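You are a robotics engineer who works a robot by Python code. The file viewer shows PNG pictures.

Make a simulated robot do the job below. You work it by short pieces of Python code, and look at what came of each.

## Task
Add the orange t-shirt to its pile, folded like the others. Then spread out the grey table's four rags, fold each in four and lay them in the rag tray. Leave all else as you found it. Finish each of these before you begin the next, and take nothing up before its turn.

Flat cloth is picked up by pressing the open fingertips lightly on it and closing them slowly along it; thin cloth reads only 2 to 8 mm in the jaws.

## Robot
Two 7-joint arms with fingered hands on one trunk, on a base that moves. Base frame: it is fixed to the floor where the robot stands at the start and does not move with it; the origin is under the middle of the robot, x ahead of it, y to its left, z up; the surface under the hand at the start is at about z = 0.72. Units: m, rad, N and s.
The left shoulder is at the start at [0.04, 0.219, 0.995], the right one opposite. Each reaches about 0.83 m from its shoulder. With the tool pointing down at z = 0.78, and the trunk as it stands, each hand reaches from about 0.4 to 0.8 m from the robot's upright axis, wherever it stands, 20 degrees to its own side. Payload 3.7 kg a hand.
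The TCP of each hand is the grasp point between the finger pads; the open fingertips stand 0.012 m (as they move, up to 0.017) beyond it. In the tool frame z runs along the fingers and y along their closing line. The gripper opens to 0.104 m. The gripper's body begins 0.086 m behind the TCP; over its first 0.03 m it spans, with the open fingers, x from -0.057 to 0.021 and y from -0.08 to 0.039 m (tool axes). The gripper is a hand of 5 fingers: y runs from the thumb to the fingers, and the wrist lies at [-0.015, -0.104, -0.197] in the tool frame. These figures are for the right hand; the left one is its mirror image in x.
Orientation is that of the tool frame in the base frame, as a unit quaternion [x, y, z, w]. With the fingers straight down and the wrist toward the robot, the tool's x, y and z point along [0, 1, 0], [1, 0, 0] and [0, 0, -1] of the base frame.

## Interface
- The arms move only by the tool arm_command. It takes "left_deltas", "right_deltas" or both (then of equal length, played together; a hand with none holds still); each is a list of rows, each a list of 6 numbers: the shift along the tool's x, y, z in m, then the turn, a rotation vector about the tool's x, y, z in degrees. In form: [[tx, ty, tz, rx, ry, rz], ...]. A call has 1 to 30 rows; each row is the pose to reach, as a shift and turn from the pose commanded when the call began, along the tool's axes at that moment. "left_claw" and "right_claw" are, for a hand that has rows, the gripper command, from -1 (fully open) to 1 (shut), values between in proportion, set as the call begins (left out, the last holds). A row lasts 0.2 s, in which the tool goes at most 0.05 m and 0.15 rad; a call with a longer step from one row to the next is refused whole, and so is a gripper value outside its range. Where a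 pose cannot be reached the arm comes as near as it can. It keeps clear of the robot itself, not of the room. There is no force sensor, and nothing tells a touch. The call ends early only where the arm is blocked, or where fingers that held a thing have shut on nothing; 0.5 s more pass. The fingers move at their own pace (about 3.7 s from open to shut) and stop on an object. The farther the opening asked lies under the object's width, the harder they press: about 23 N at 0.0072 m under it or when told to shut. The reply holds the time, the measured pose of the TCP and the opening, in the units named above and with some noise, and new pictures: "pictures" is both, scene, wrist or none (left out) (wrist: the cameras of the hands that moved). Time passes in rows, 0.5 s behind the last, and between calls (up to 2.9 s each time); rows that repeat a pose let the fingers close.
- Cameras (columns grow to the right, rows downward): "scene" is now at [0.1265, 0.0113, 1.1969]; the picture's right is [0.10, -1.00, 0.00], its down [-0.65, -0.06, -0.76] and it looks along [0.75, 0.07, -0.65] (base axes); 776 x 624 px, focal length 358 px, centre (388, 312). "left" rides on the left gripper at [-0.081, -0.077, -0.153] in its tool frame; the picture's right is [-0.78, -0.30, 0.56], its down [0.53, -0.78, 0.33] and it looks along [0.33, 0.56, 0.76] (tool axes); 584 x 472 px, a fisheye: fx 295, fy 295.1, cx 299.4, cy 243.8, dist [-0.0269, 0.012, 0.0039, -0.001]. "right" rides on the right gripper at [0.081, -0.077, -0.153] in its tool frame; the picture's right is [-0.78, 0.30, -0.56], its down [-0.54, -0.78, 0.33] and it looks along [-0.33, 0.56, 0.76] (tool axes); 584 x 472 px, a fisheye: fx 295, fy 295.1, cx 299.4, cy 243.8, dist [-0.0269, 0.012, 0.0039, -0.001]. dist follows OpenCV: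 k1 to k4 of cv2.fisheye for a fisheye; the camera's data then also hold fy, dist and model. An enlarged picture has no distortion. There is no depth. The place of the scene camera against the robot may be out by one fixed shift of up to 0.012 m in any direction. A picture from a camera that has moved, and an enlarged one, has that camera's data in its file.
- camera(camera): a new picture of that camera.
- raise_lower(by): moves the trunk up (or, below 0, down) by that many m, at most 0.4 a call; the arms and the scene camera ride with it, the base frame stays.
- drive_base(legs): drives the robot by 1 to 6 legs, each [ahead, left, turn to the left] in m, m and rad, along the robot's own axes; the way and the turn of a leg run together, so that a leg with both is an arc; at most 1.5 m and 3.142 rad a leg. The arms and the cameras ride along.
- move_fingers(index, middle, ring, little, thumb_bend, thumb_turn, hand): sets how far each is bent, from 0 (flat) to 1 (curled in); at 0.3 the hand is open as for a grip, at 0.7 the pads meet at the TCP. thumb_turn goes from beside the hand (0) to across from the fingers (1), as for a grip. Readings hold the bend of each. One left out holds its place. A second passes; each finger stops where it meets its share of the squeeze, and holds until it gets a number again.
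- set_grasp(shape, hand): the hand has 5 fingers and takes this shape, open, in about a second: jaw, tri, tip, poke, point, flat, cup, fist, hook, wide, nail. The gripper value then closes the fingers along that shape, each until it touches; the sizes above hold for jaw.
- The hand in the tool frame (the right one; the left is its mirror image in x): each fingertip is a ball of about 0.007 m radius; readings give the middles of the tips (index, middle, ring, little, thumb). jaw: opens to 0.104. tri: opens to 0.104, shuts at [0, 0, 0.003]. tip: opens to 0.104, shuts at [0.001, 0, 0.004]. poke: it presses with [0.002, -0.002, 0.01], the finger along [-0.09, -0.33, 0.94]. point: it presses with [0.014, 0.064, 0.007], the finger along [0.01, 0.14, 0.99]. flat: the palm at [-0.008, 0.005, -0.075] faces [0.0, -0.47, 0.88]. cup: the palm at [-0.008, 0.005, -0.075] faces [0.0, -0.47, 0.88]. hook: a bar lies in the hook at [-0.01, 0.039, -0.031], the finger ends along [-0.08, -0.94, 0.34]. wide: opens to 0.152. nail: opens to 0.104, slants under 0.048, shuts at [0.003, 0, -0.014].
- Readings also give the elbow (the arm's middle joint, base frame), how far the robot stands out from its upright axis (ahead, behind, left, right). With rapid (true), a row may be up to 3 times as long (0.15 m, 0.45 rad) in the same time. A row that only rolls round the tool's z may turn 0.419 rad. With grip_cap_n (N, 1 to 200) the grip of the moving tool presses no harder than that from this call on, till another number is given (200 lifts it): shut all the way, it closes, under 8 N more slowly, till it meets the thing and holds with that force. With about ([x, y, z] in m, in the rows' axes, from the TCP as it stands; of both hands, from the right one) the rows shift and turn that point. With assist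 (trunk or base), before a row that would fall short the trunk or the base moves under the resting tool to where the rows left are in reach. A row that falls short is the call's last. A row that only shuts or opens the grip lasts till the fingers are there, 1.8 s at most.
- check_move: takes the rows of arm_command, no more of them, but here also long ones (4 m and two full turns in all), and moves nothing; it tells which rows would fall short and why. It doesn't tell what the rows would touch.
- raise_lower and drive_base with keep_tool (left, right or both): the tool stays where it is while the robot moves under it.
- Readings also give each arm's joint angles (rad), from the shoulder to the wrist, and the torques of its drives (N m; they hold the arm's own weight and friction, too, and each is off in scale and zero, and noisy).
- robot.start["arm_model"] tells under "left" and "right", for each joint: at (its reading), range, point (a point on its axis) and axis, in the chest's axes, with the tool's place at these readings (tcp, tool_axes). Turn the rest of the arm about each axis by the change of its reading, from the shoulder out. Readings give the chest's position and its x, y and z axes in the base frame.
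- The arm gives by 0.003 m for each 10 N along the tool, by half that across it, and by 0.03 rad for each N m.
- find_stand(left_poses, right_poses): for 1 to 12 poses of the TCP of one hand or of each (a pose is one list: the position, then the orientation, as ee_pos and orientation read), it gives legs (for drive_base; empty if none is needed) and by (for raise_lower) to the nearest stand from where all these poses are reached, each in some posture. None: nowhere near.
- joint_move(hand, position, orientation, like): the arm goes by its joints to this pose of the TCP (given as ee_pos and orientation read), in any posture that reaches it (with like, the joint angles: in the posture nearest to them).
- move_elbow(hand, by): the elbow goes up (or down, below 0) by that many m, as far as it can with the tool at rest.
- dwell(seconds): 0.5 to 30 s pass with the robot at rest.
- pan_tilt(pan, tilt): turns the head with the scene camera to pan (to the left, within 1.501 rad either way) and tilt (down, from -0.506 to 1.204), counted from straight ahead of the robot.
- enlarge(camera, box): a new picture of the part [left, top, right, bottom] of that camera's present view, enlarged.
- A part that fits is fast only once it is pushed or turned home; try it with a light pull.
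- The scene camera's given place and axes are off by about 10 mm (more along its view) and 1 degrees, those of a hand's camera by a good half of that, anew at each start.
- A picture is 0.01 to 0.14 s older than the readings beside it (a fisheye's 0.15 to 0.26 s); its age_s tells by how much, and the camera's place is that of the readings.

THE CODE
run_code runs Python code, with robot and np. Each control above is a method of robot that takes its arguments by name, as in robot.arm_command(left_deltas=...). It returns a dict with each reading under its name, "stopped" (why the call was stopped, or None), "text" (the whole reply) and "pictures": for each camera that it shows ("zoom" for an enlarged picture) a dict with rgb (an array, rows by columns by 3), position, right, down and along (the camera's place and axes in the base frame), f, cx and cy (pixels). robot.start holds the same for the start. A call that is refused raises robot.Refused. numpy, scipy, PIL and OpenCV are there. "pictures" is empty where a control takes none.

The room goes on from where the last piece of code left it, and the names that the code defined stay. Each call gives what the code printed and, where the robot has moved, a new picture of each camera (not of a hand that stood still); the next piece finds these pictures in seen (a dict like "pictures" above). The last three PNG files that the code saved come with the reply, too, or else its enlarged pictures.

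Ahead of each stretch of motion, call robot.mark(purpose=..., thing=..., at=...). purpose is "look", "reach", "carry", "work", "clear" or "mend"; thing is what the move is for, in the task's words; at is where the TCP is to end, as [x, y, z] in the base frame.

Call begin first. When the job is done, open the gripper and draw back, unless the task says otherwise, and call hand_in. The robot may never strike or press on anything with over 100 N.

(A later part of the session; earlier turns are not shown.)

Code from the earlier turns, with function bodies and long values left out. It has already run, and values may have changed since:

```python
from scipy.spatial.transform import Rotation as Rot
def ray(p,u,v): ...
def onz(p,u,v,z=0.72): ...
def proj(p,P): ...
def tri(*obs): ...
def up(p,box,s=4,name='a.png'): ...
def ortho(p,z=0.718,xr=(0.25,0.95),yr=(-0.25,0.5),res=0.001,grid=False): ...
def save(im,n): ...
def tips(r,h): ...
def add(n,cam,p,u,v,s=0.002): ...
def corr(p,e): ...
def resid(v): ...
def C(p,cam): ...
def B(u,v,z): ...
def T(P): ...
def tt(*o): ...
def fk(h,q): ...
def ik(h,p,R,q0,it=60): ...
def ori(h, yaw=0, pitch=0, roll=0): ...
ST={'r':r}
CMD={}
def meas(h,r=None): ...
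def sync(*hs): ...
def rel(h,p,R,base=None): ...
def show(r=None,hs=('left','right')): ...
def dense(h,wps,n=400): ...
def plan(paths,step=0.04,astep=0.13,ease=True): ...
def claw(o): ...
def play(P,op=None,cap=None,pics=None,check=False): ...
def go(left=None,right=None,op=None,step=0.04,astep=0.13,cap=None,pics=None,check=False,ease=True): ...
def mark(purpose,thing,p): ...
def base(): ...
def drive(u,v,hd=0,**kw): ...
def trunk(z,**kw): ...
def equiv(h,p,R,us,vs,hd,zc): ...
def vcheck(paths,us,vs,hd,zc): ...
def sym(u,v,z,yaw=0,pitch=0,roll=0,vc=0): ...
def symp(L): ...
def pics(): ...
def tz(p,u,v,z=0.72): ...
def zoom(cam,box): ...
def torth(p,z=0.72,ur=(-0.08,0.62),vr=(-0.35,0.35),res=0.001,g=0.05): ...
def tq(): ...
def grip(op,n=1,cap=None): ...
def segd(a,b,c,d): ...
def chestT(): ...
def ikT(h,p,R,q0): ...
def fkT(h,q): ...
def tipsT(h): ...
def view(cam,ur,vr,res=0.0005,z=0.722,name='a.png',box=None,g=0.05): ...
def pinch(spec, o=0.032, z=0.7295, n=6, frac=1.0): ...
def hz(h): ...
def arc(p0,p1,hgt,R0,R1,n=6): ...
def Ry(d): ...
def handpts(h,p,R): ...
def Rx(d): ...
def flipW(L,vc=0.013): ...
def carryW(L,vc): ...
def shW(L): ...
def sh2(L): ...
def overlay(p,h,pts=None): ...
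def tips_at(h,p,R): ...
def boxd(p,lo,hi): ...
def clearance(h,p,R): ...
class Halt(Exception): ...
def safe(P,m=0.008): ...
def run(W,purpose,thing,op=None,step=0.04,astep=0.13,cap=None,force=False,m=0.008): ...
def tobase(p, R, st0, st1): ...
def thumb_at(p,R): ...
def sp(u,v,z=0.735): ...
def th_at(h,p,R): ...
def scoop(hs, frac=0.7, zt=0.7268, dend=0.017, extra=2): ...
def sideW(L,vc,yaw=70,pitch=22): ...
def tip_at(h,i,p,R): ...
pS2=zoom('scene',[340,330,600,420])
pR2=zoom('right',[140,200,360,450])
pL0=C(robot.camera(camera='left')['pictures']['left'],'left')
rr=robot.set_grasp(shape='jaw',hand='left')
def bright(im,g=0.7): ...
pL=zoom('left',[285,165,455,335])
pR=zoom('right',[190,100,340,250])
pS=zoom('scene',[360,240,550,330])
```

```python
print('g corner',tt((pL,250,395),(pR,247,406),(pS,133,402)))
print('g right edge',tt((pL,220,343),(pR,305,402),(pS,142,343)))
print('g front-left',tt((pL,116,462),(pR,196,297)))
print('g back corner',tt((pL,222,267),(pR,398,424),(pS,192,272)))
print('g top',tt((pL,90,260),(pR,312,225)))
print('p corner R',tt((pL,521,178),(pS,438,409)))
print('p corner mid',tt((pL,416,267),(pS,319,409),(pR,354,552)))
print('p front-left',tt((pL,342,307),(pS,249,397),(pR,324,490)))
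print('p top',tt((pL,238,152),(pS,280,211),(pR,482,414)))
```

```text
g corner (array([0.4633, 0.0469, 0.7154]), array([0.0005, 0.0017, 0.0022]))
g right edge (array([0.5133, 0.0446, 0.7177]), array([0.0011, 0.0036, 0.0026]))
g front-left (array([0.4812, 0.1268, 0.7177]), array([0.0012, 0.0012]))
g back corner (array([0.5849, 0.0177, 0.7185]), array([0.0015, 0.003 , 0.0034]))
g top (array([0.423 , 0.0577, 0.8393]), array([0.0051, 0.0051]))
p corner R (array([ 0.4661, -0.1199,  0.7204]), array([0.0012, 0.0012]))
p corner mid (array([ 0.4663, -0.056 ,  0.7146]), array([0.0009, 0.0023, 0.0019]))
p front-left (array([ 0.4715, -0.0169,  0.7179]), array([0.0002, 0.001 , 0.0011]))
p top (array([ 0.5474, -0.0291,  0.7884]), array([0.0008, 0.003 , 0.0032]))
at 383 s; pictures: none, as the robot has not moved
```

```python
for yaw,pt in((38,4),(25,4),(25,12)):
    R=ori('right',yaw,pt);p=np.array([0.478,0.058,0.73])
    print(yaw,pt,{k:round(v,3) for k,v in clearance('right',p,R).items()})
    for us,vs in((-0.24,0.05),(-0.22,0.08),(-0.2,0.05)):
        print('  ',us,vs,end=' ');
        import io,contextlib
        f=io.StringIO()
        with contextlib.redirect_stdout(f): vcheck({'right':[((0.35,0.0,0.78),ori('right',yaw,20)),(p,R)]},us,vs,0,1.021)
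        print(f.getvalue().split('\n')[0][:130])
print(robot.start['arm_model']['right'])
```

```text
38 4 {'shelf': np.float64(0.024), 'tray': np.float64(0.039), 'table': np.float64(0.105), 'wall': np.float64(0.08)}
   -0.24 0.05 right hand would fall short: row 2 (row 2: the arm is stretched; short by 0.005 m and 0.0 rad; the last pose is in reach with the 
   -0.22 0.08 every row is in reach
   -0.2 0.05 every row is in reach
25 4 {'shelf': np.float64(0.024), 'tray': np.float64(0.039), 'table': np.float64(0.105), 'wall': np.float64(0.087)}
   -0.24 0.05 every row is in reach
   -0.22 0.08 every row is in reach
   -0.2 0.05 every row is in reach
25 12 {'shelf': np.float64(0.046), 'tray': np.float64(0.061), 'table': np.float64(0.093), 'wall': np.float64(0.099)}
   -0.24 0.05 every row is in reach
   -0.22 0.08 every row is in reach
   -0.2 0.05 every row is in reach
{'at': [1.57656, 0.57404, -1.15977, 1.99753, -2.04657, 1.8031, -1.88688], 'range': [[-1.15192, 2.96706], [-0.40143, 2.56563], [-2.56563, 2.56563], [0.03491, 2.51327], [-2.86234, 2.86234], [-2.00713, 2.00713], [-3.00197, 3.00197]], 'point': [[0.0384, -0.1515, 0.0005], [0.0384, -0.22, 0.0005], [0.1183, -0.2717, 0.001], [0.3146, -0.3769, 0.0104], [0.3437, -0.2937, 0.048], [0.3641, -0.1095, 0.1208], [0.3972, -0.1095, 0.0768]], 'axis': [[0.0, -1.0, -0.0009], [0.0075, 0.0009, -1.0], [0.8397, -0.543, 0.0058], [-0.2238, -0.3363, 0.9148], [0.1029, 0.9252, 0.3653], [-0.7591, 0.3103, -0.5723], [0.6019, -0.0005, -0.7986]], 'slides': [False, False, False, False, False, False, False], 'tcp': [0.4686, -0.0946, -0.0765], 'tool_axes': [[-0.0001, 1.0, -0.0007], [1.0, 0.0001, 0.0001], [0.0001, -0.0007, -1.0]]}
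at 383 s; pictures: scene
```

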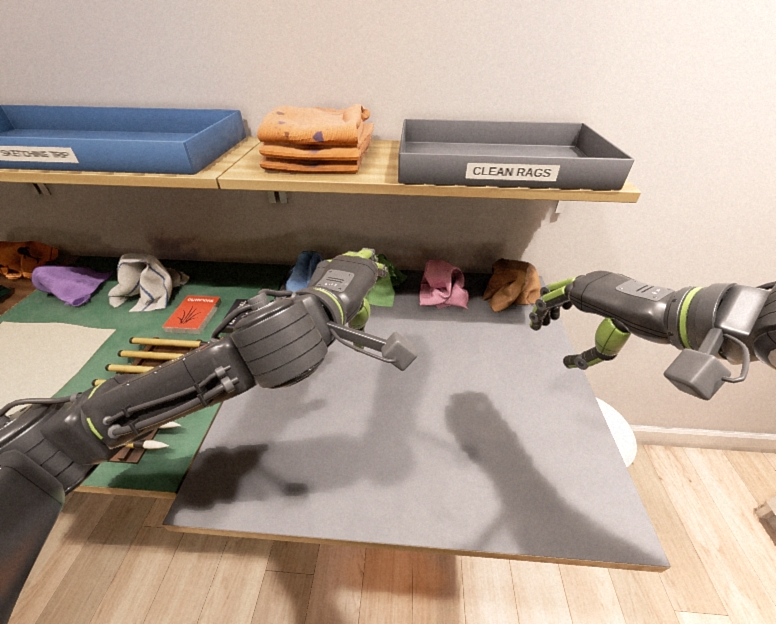

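```python
mark('reach','green rag',(0.475,0.056,0.73))
drive(-0.238,0.04,0)
RG=ori('right',28,5)
W={'right':[((0.33,-0.05,0.835),ori('right',32,22)),((0.43,0.03,0.785),ori('right',28,18)),((0.468,0.052,0.758),ori('right',28,11))],
   'left':[((0.27,0.16,0.89),ori('left',25,30)),((0.25,0.21,0.88),ori('left',40,28)),((0.24,0.23,0.875),ori('left',45,27))]}
rr=run(W,'reach','green rag',op={'right':0.034,'left':0.034})
show();print(tipsT('right'))
view('right',(0.40,0.58),(-0.03,0.15),res=0.0003,z=0.72,name='a.png')
save(bright(zoom('right',[200,170,400,370])['rgb']),'c.png')
```

```text
base [-0.235  0.035 -0.059] None
left p [0.2402 0.2293 0.875 ] err [ 0.2 -0.7  0. ] ang 0.3 open 0.0342 q [0.941, 1.288, -0.915, 2.115, 1.491, -0.574, -0.04] elb [-0.104   0.5552  0.971 ]
right p [0.4677 0.0512 0.7582] err [-0.3 -0.8  0.2] ang 0.2 open 0.0336 q [1.236, 0.094, -1.131, 0.845, 0.881, -0.81, 0.234] elb [ 0.1069 -0.1951  0.925 ]
t 387.2 stopped None chest [-0.2331  0.0372  1.0213]
[[0.487  0.0678 0.7585]
 [0.4948 0.0527 0.7592]
 [0.5036 0.0383 0.7631]
 [0.509  0.0252 0.7753]
 [0.4471 0.0406 0.7504]]
at 387 s; pictures: scene, right, left, a.png, c.png
```

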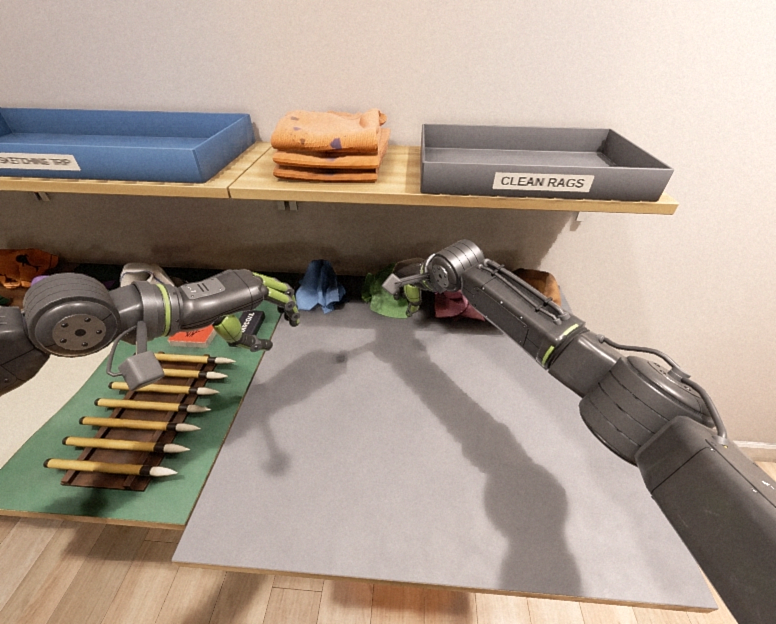

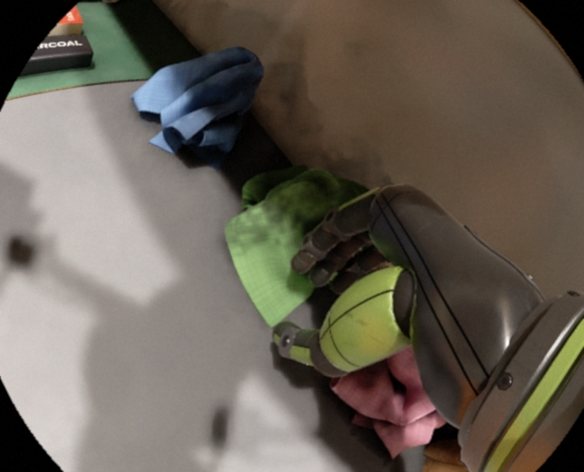

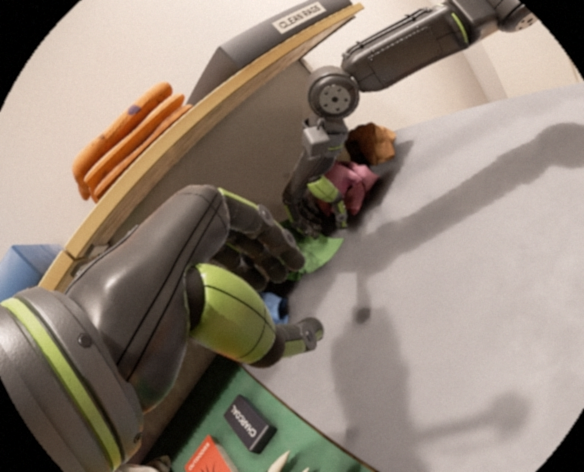

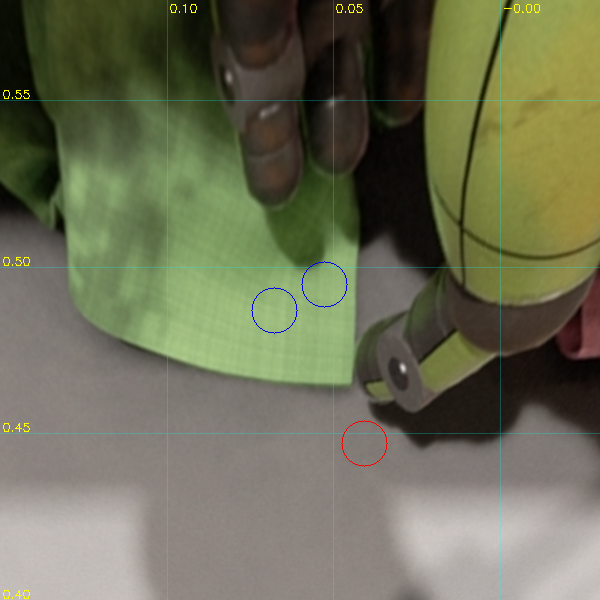

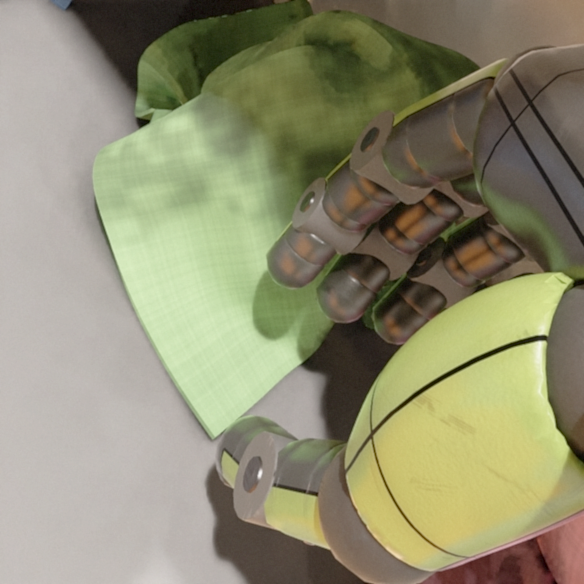

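```python
mark('reach','green rag',(0.487,0.06,0.73))
RG=ori('right',28,4)
rr=pinch({'right':(0.484,0.059,RG,1)},o=0.034,z=0.7298,n=6,frac=0.3)
save(bright(zoom('right',[200,200,400,400])['rgb']),'c.png')
save(bright(zoom('left',[270,170,390,290])['rgb']),'b.png')
```

```text
right touch err [-0.6  0.4  5.3]
right open 0.0 tips [[0.0065, 0.0013, 0.0043], [-0.0121, 0.0016, 0.0034], [-0.0269, -0.0012, 0.0009], [-0.0432, 0.0014, -0.0115], [0.0005, -0.0115, 0.0024]]
at 393 s; pictures: scene, right, c.png, b.png
```

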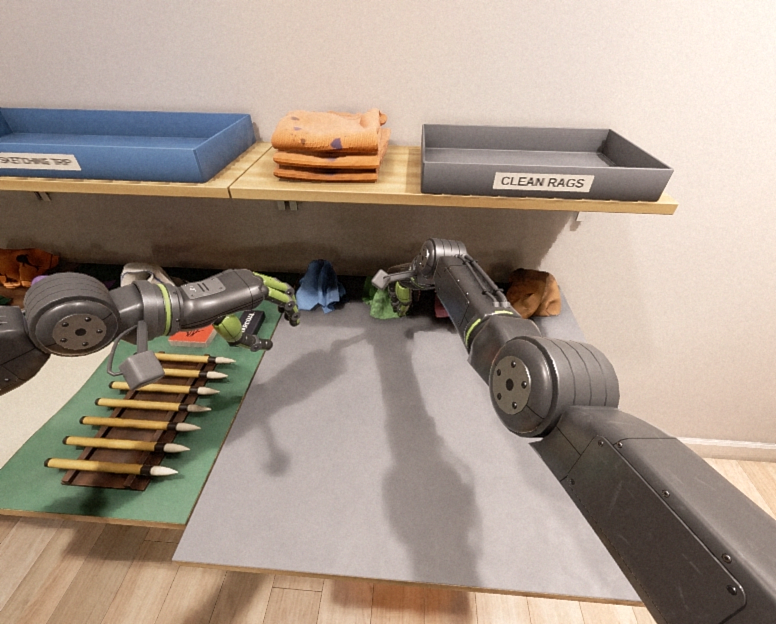

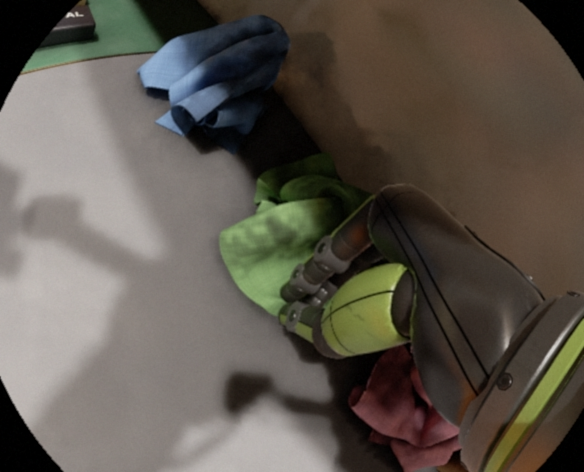

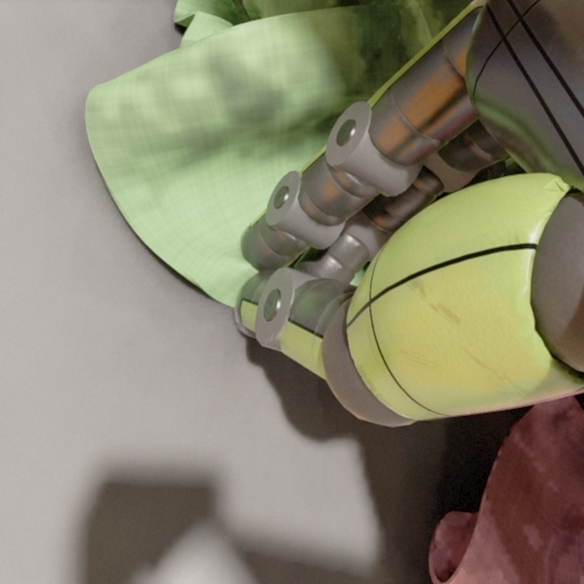

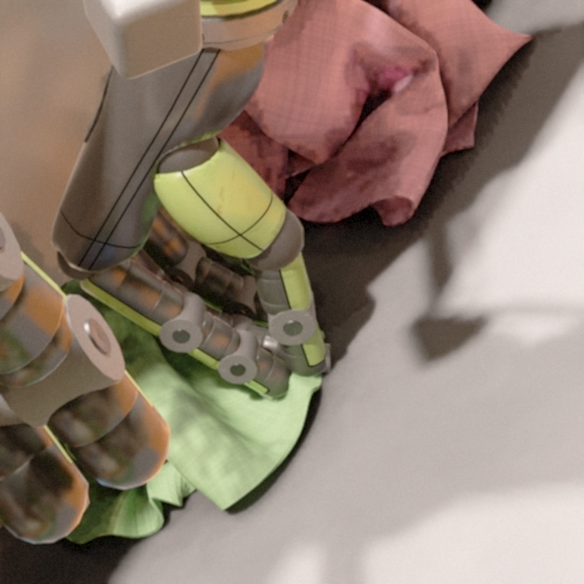

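```python
show()
pr,Rr=CMD['right']
rr=run({'right':[(pr+[-0.008,-0.002,0.015],ori('right',28,9)),(pr+[-0.04,-0.01,0.04],ori('right',26,16))]},'work','green rag',step=0.02)
print(rr['right_fingertips'])
save(bright(zoom('right',[200,200,400,400])['rgb']),'c.png')
save(bright(zoom('left',[280,160,420,300])['rgb']),'b.png')
```

```text
left p [0.2399 0.2295 0.8752] err [-0.1 -0.5  0.2] ang 0.3 open 0.0342 q [0.942, 1.286, -0.915, 2.114, 1.491, -0.576, -0.038] elb [-0.1029  0.5545  0.9702]
right p [0.4822 0.0612 0.736 ] err [-6.3 -0.2  6.2] ang 0.7 open 0.0 q [1.307, -0.309, 0.213, 0.201, -0.07, -0.81, -0.326] elb [ 0.1031 -0.0911  0.961 ]
t 392.5 stopped None chest [-0.2339  0.0378  1.0208]
[[0.0065, 0.0013, 0.0043], [-0.0109, 0.0009, 0.003], [-0.0271, 0.0029, 0.0012], [-0.0431, 0.0059, -0.0119], [-0.0025, -0.0001, 0.0001]]
at 394 s; pictures: scene, right, c.png, b.png
```

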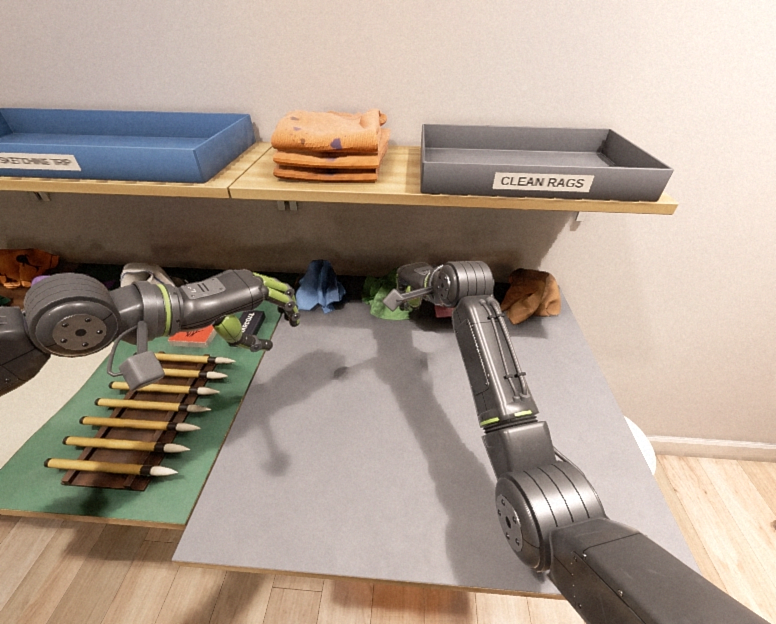

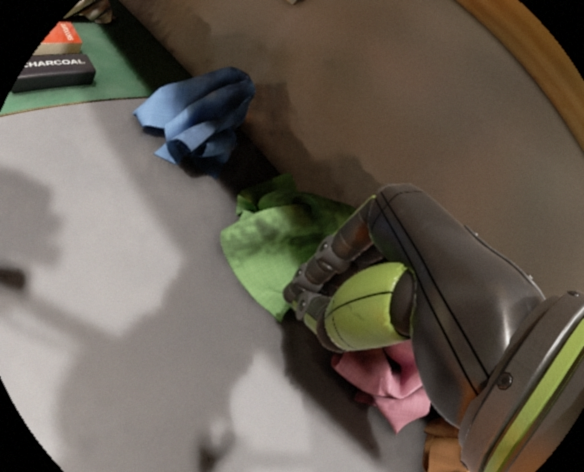

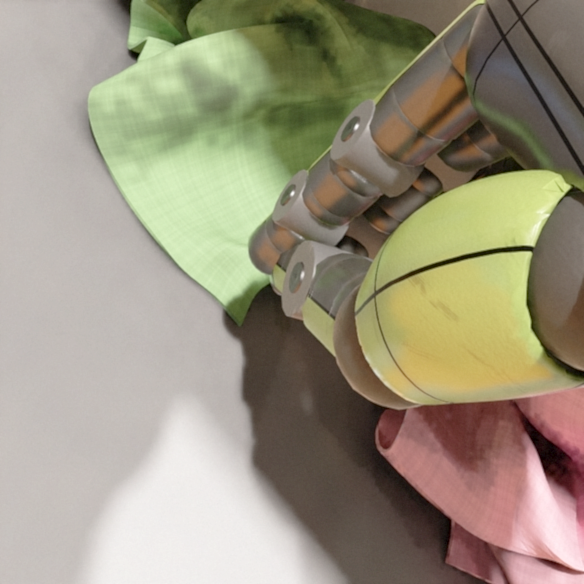

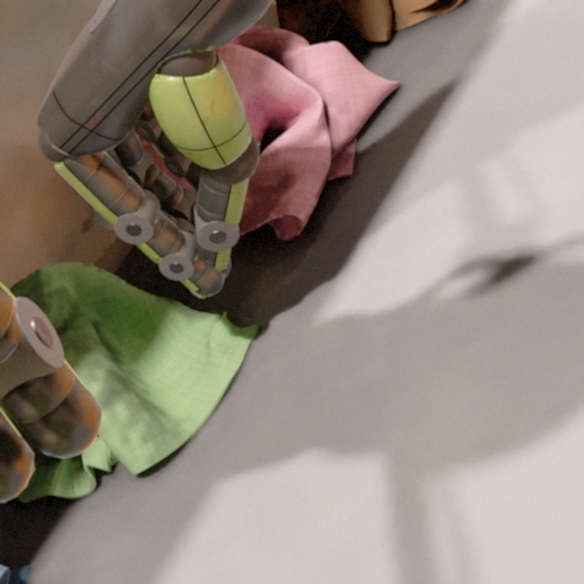

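```python
mark('mend','green rag',(0.487,0.06,0.73))
drive(-0.195,0.06,0,keep_tool='right')
show()
```

```text
base [-0.196  0.062  0.228] None
left p [0.2786 0.2537 0.8751] err [0. 0. 0.] ang 0.0 open 0.0342 q [0.942, 1.286, -0.915, 2.114, 1.491, -0.576, -0.04] elb [-0.0654  0.5791  0.9701]
right p [0.4417 0.0485 0.7728] err [0. 0. 0.] ang 0.0 open 0.0 q [0.686, -0.166, -0.201, 1.435, 0.169, -1.21, -0.175] elb [ 0.0573 -0.1027  0.7921]
t 396.0 stopped None chest [-0.1946  0.0613  1.0208]
at 396 s; pictures: scene, left
```

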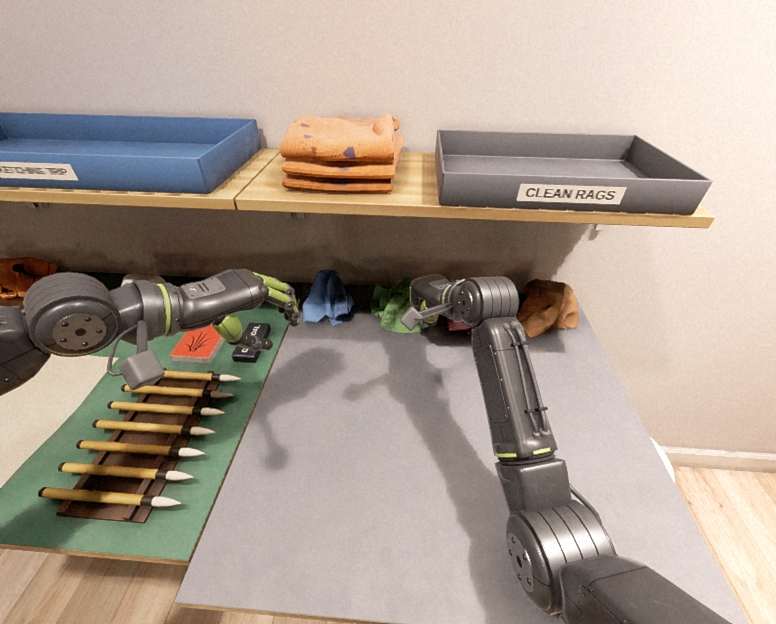

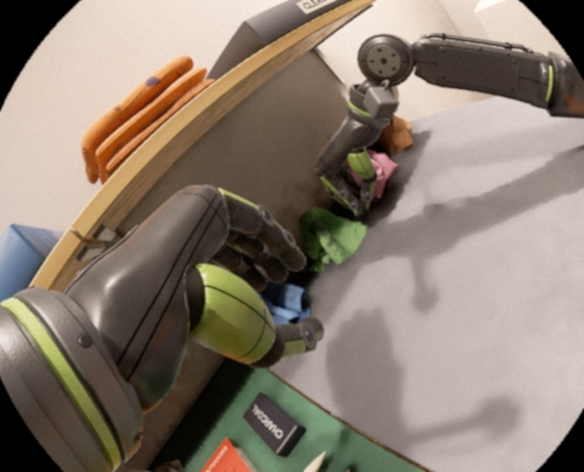

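```python
rr=robot.move_elbow(hand='right',by=0.13);ST['r']=rr;print(rr['stopped']);sync();show()
view('right',(0.40,0.58),(-0.03,0.15),res=0.0003,z=0.72,name='a.png')
```

```text
None
left p [0.2787 0.2537 0.875 ] err [0. 0. 0.] ang 0.0 open 0.0342 q [0.942, 1.288, -0.915, 2.114, 1.494, -0.576, -0.042] elb [-0.0654  0.5791  0.9701]
right p [0.4419 0.0484 0.773 ] err [0. 0. 0.] ang 0.0 open 0.0 q [1.227, 0.41, -1.332, 1.436, 0.667, -0.84, 0.742] elb [ 0.1266 -0.2675  0.925 ]
t 398.0 stopped None chest [-0.1943  0.0609  1.0202]
at 398 s; pictures: scene, a.png
```

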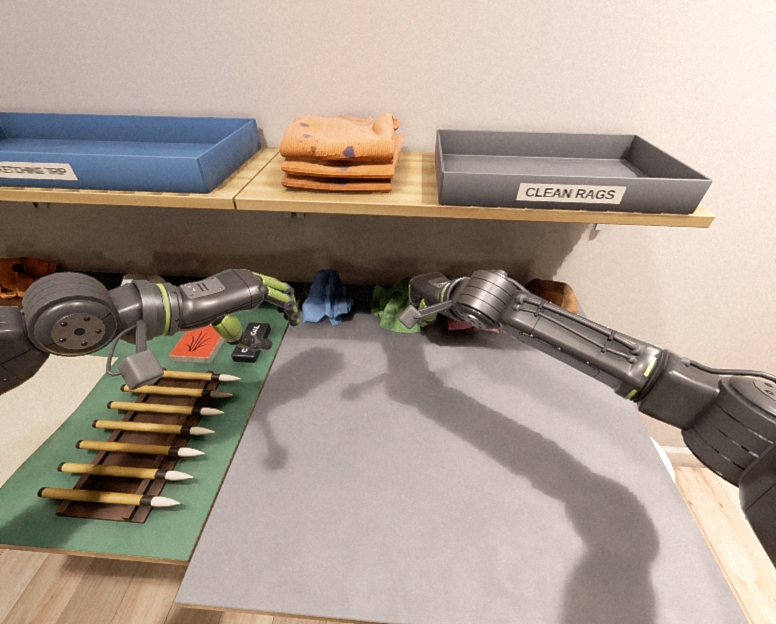

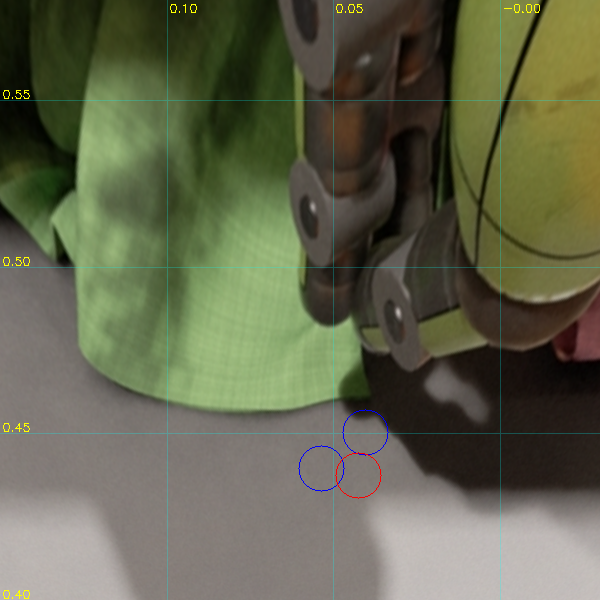

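```python
RG=ori('right',33,2)
rr=run({'right':[((0.465,0.053,0.772),ori('right',30,14)),((0.48,0.057,0.757),ori('right',33,9)),((0.486,0.058,0.742),ori('right',33,4))]},'mend','green rag',op={'right':0.034},step=0.009)
print(tipsT('right'),rr['right_opening'])
rr=pinch({'right':(0.487,0.058,RG,1)},o=0.034,z=0.7315,n=6,frac=0.0)
show()
save(bright(zoom('right',[200,200,400,400])['rgb']),'c.png')
save(bright(zoom('left',[290,170,410,290])['rgb']),'b.png')
```

```text
CLEARANCE right shelf 0.007 row 4
Traceback (most recent call last):
  File "code162", line 2, in <module>
    rr=run({'right':[((0.465,0.053,0.772),ori('right',30,14)),((0.48,0.057,0.757),ori('right',33,9)),((0.486,0.058,0.742),ori('right',33,4))]},'mend','green rag',op={'right':0.034},step=0.009)
  File "code92", line 27, in run
    if not safe(P,m): raise Halt('clearance')
                      ^^^^^^^^^^^^^^^^^^^^^^^
Halt: clearance
at 398 s; pictures: none, as the robot has not moved
```

```python
rr=run({'right':[((0.465,0.053,0.768),ori('right',30,17)),((0.48,0.057,0.754),ori('right',33,12)),((0.486,0.058,0.742),ori('right',33,7))]},'mend','green rag',op={'right':0.034},step=0.009)
print(tipsT('right'),rr['right_opening'])
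rr=pinch({'right':(0.487,0.058,RG,1)},o=0.034,z=0.7315,n=6,frac=0.0)
show()
save(bright(zoom('right',[200,200,400,400])['rgb']),'c.png')
save(bright(zoom('left',[290,170,410,290])['rgb']),'b.png')
```

```text
[[0.5025 0.076  0.7407]
 [0.5121 0.0617 0.7396]
 [0.5216 0.0479 0.7456]
 [0.5299 0.0352 0.7581]
 [0.4644 0.044  0.7353]] 0.0326
right touch err [0.6 0.9 2.3]
right open 0.0 tips [[0.0073, 0.0033, 0.0042], [-0.0106, 0.0042, 0.0038], [-0.028, -0.0011, 0.0001], [-0.0432, 0.002, -0.012], [0.0, -0.007, 0.0044]]
left p [0.2786 0.2539 0.8751] err [-0.1  0.2  0.1] ang 0.0 open 0.0342 q [0.942, 1.286, -0.915, 2.114, 1.492, -0.576, -0.04] elb [-0.0654  0.5791  0.9701]
right p [0.4873 0.0589 0.7343] err [0.3 0.9 2.8] ang 0.4 open 0.0 q [1.328, 0.105, -1.353, 0.75, 1.232, -0.84, 0.061] elb [ 0.1532 -0.1731  0.9489]
t 403.9 stopped None chest [-0.1949  0.0611  1.0203]
at 404 s; pictures: scene, right, c.png, b.png
```

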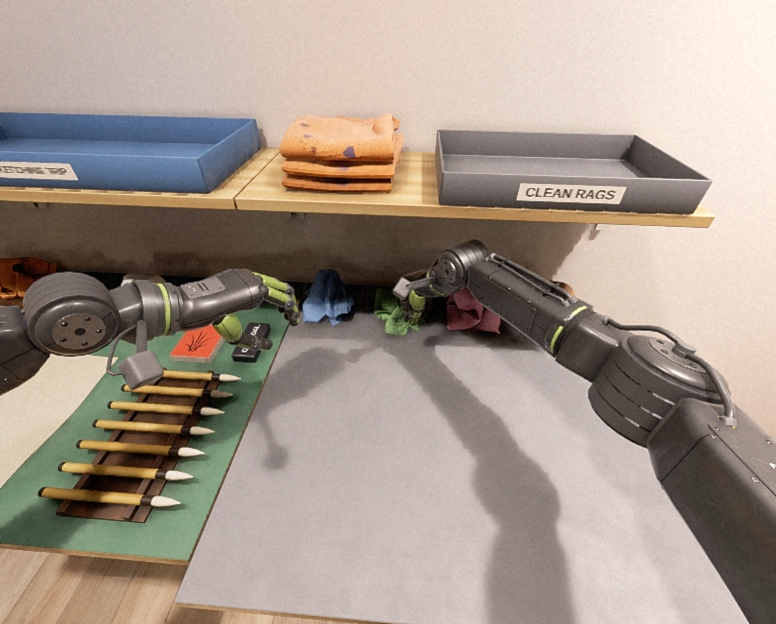

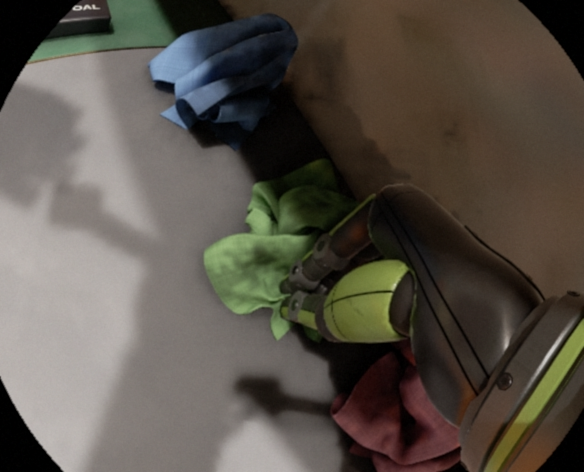

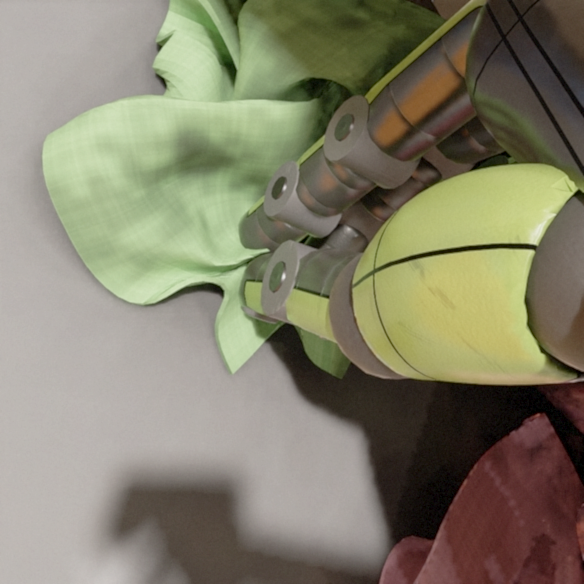

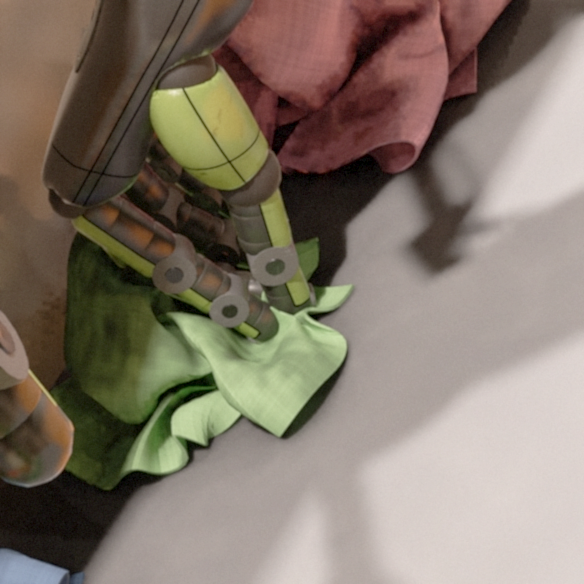

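```python
W={'right':[((0.478,0.057,0.746),ori('right',32,10)),((0.44,0.05,0.79),ori('right',28,22)),((0.35,0.02,0.88),ori('right',24,28)),((0.29,0.0,0.97),ori('right',22,24)),((0.28,-0.01,1.03),ori('right',20,20))]}
rr=run(W,'work','green rag',step=0.035)
print(rr['right_fingertips'])
mark('work','green rag',(0.185,-0.05,1.03))
drive(-0.29,0.02,0)
show()
pS=zoom('scene',[340,130,600,440]);save(bright(pS['rgb']),'a.png')
```

```text
[[0.0078, 0.0049, 0.0053], [-0.0106, 0.0042, 0.0038], [-0.028, -0.0011, 0.0001], [-0.0432, 0.002, -0.012], [-0.0004, -0.0057, 0.0045]]
base [-0.289  0.018  0.056] None
left p [0.1855 0.2098 0.8751] err [0. 0. 0.] ang 0.0 open 0.0342 q [0.941, 1.286, -0.915, 2.112, 1.496, -0.574, -0.045] elb [-0.1584  0.5364  0.97  ]
right p [ 0.1858 -0.0543  1.0292] err [0. 0. 0.] ang 0.0 open 0.0 q [1.634, 0.672, -1.047, 2.115, 1.038, -1.52, 0.991] elb [ 0.0063 -0.3864  1.0478]
t 408.9 stopped None chest [-0.289   0.0181  1.0207]
at 409 s; pictures: scene, right, left, a.png
```

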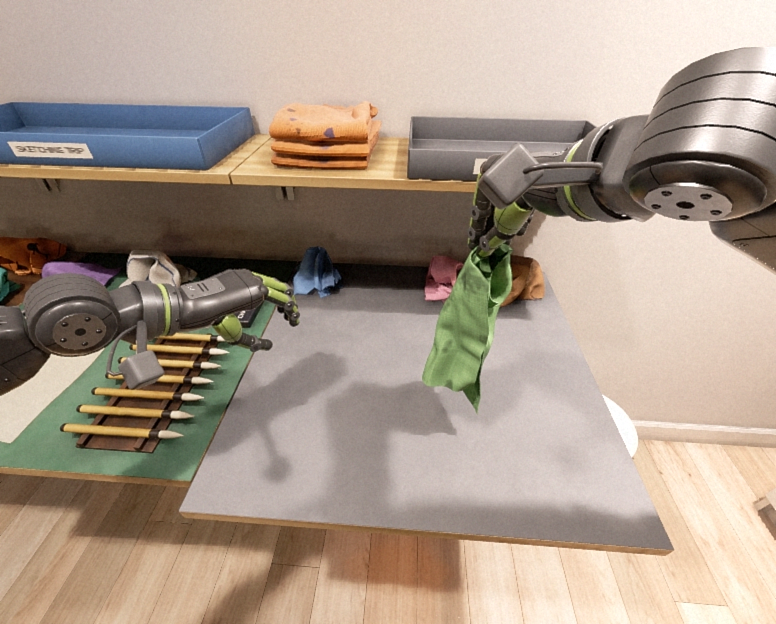

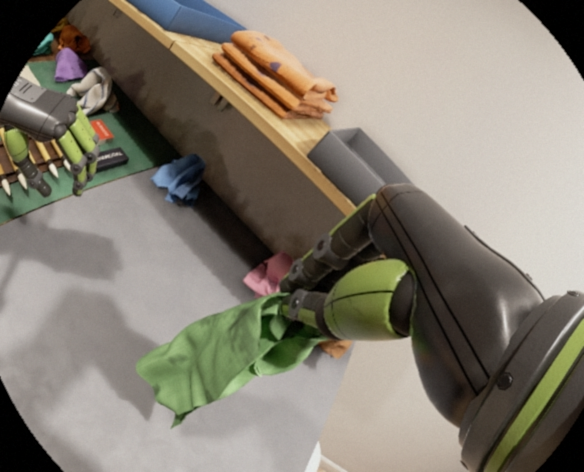

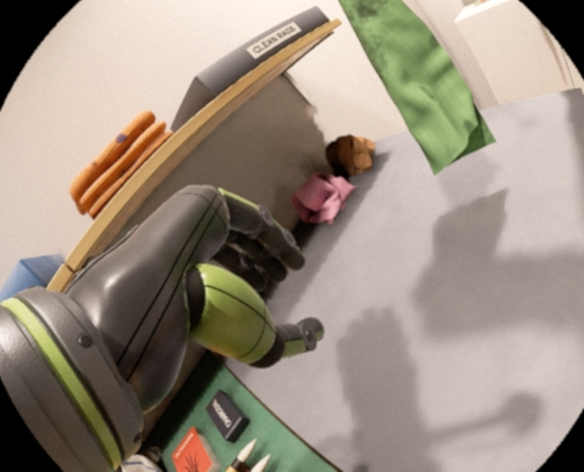

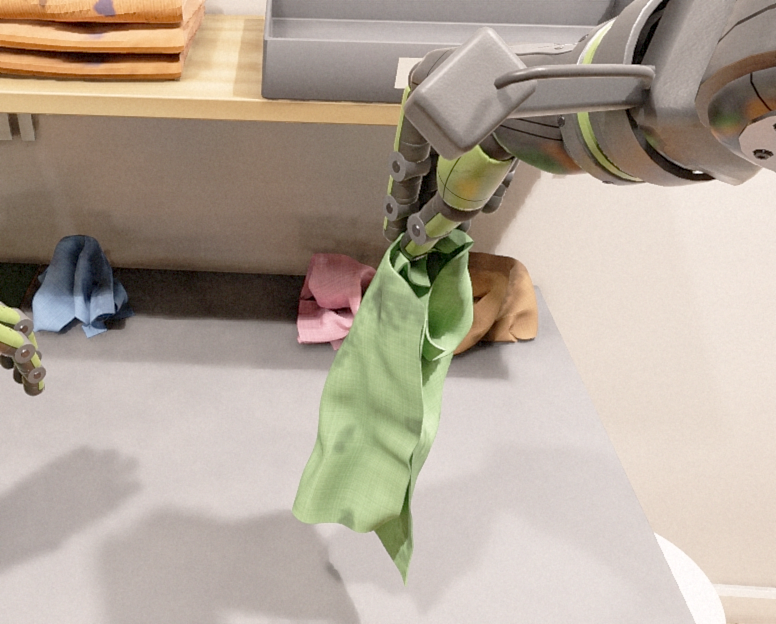

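```python
pS=zoom('scene',[385,225,565,425]);save(bright(pS['rgb']),'a.png')
pL=zoom('left',[330,0,520,190]);save(bright(pL['rgb']),'b.png')
pR=zoom('right',[120,240,340,440]);save(bright(pR['rgb']),'c.png')
```

```text
at 413 s; pictures: a.png, b.png, c.png
```

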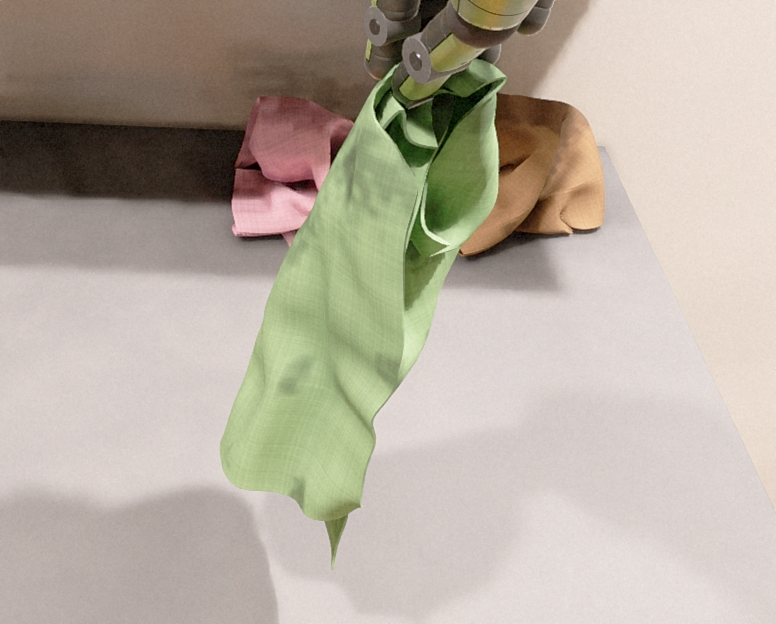

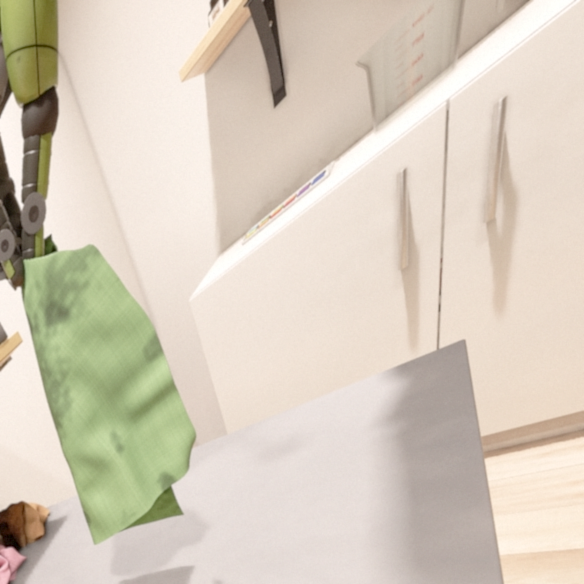

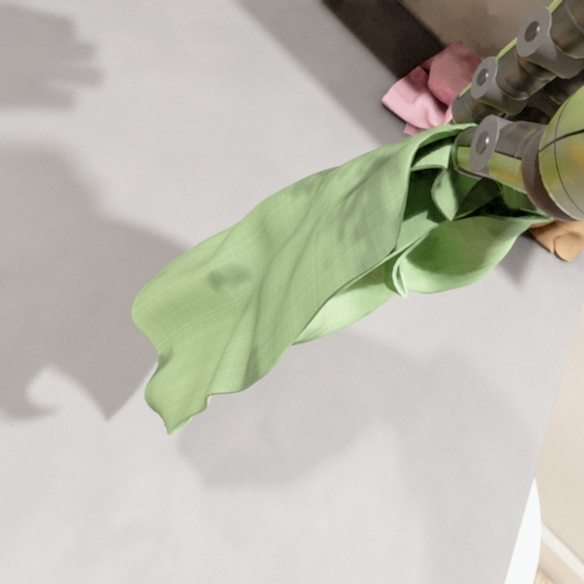

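```python
print('c2',tt((pS,360,507),(pR,168,434),(pL,195,435)))
print('c3',tt((pS,332,570),(pL,183,515)))
print('fold bottom',tt((pS,224,470),(pL,94,544),(pR,133,308)))
print('c4?',tt((pS,457,248),(pR,405,296)))
print('c1?',tt((pS,438,147),(pR,452,219)))
pS2=zoom('scene',[385,225,565,425]);print(np.abs(pS2['rgb'].astype(float)-pS['rgb']).mean())
pR2=zoom('right',[225,265,345,385]);save(bright(pR2['rgb']),'c.png')
pS3=zoom('scene',[455,230,525,310]);save(bright(pS3['rgb']),'a.png')
```

```text
c2 (array([ 0.1283, -0.0561,  0.8497]), array([0.0017, 0.0015, 0.0005]))
c3 (array([ 0.154 , -0.055 ,  0.7731]), array([0.0037, 0.0037]))
fold bottom (array([0.1903, 0.0005, 0.7995]), array([0.0043, 0.0275, 0.0233]))
c4? (array([ 0.1766, -0.0811,  0.9522]), array([0.0007, 0.0007]))
c1? (array([ 0.1789, -0.0663,  0.9976]), array([0.0001, 0.0001]))
3.8361219876200545
at 414 s; pictures: c.png, a.png
```

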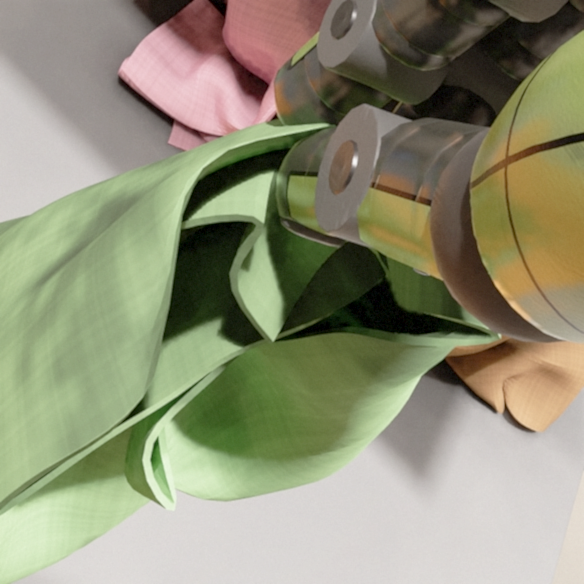

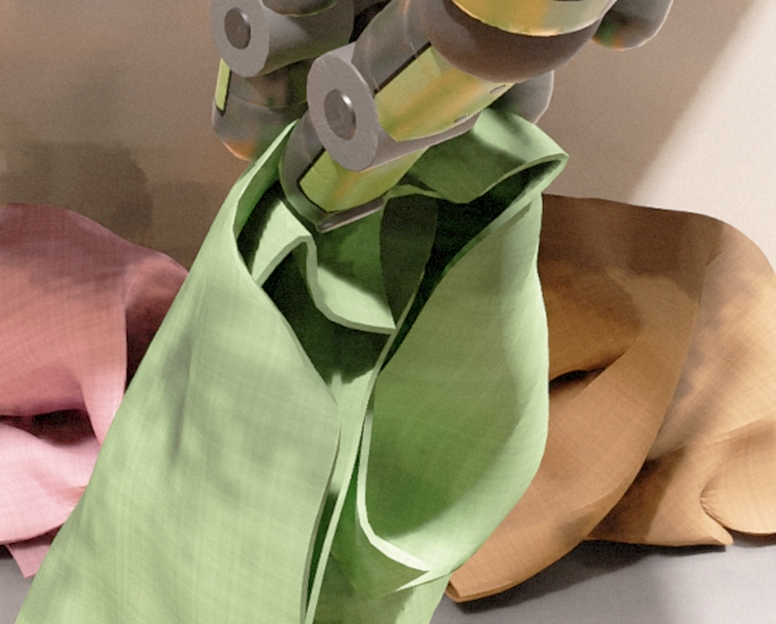

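```python
def Rz(d): return Rot.from_euler('z',d,degrees=True).as_matrix()
def air(h,psi,th,pt=0):
    s=1 if h=='right' else -1
    return Rz(-s*psi)@Rx(s*th)@ori(h,0,pt)
def chk(W,step=0.04,astep=0.13):
    P=plan(W,step,astep);n=len(next(iter(P.values())));ok=safe(P)
    rr=robot.check_move(**{h+'_deltas':[rel(h,*x) for x in (P[h] if n<=30 else P[h][(n-1)%2::2])] for h in P})
    print(n,ok,rr['text'].split('fingertips')[0][:400].replace('\n',' | '))
RA=air('left',30,80)
print(np.round(RA,2),handpts('left',(0.2,0.03,0.86),RA)[1:])
for yw in (0,-10):
  for psi in (20,35):
    RA=air('left',psi,80);c3=np.array([0.19,0.0,0.86])
    chk({'right':[((0.21,-0.03,1.095),ori('right',yw,20))],'left':[(c3-RA[:,2]*0.07,RA)]})
chk({'left':[(c3-RA[:,2]*0.07,RA),(c3,RA),((0.2,0.05,1.0),air('left',10,40,10)),((0.2,0.04,1.08),air('left',0,25,15))]})
```

```text
[[-0.09  0.87  0.49]
 [ 0.15  0.5  -0.85]
 [-0.98  0.   -0.17]] (array([0.0116, 0.1483, 0.8794]), array([0.065 , 0.1098, 0.9663]))
13 True every row is in reach | left 
13 True every row is in reach | left 
13 True every row is in reach | left 
13 True every row is in reach | left 
23 True every row is in reach | left
at 414 s; pictures: scene
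```

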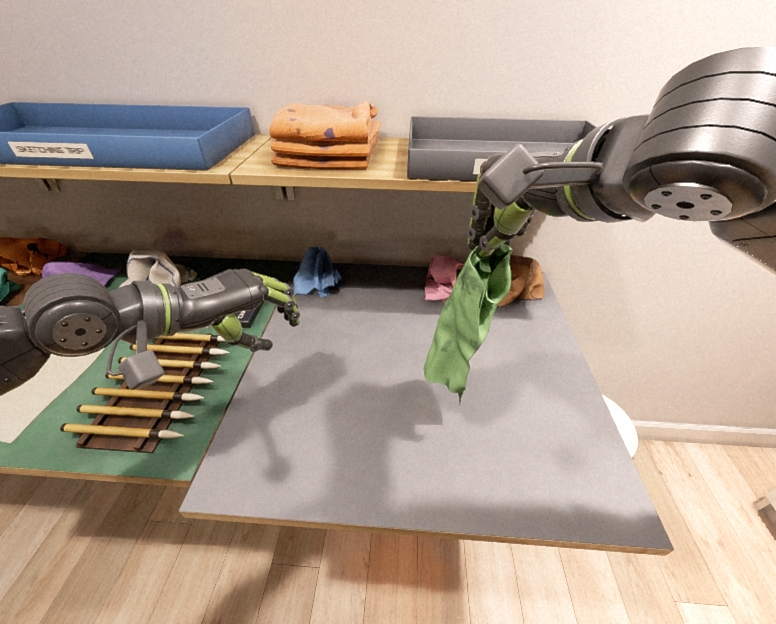

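```python
RA=air('left',30,80);c3=np.array([0.202,-0.014,0.858])
rr=run({'right':[((0.23,-0.03,1.095),ori('right',-10,20))],'left':[(c3-RA[:,2]*0.075,RA)]},'reach','green rag',op={'left':0.03})
show()
```

```text
left p [0.1647 0.0502 0.8715] err [-0.4  0.2  0.5] ang 0.2 open 0.0307 q [0.08, 0.286, -0.461, 2.367, -0.026, -0.892, 1.78] elb [-0.2073  0.3175  0.7173]
right p [ 0.2293 -0.0301  1.0955] err [-0.7 -0.1  0.5] ang 0.2 open 0.0 q [1.991, 0.344, -1.323, 1.724, 1.005, -1.82, 1.368] elb [ 0.0255 -0.2908  1.1509]
t 417.3 stopped None chest [-0.2893  0.0176  1.021 ]
at 417 s; pictures: scene, right, left
```

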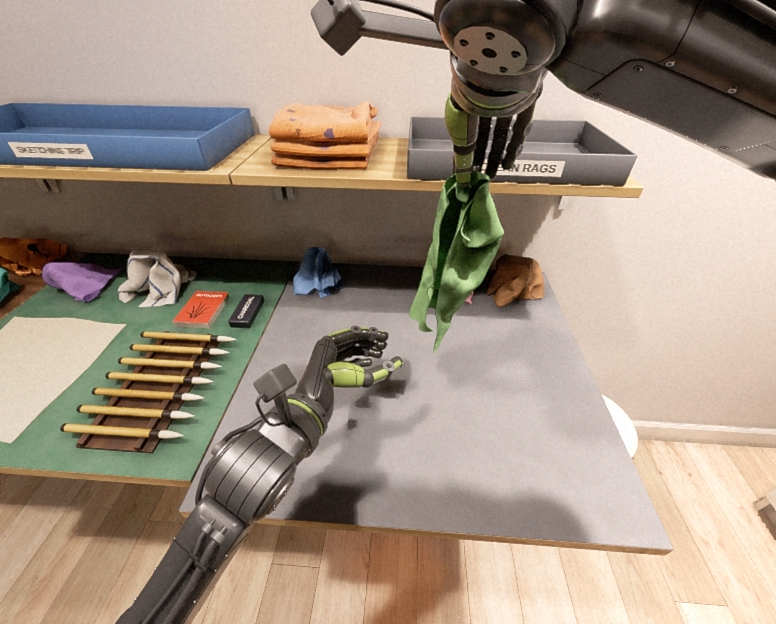

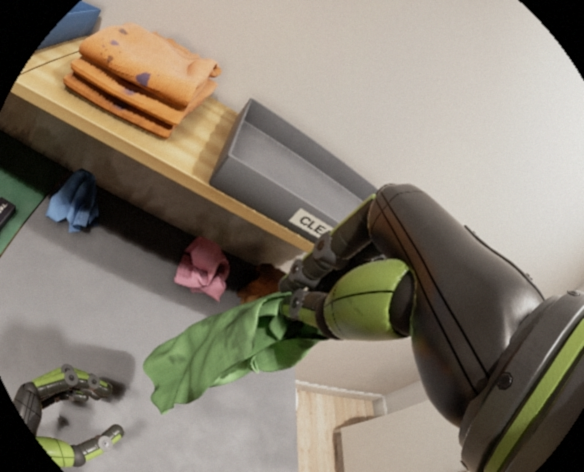

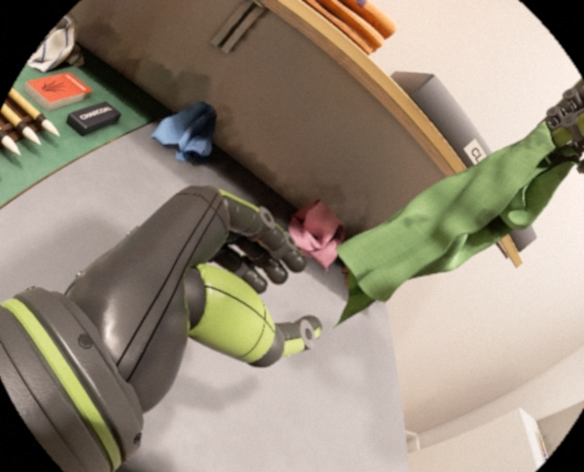

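```python
pS=zoom('scene',[330,170,530,400]);save(bright(pS['rgb']),'a.png')
pL=zoom('left',[180,130,440,390]);save(bright(pL['rgb']),'b.png')
pR=zoom('right',[100,220,340,460]);save(bright(pR['rgb']),'c.png')
```

```text
at 418 s; pictures: a.png, b.png, c.png
```

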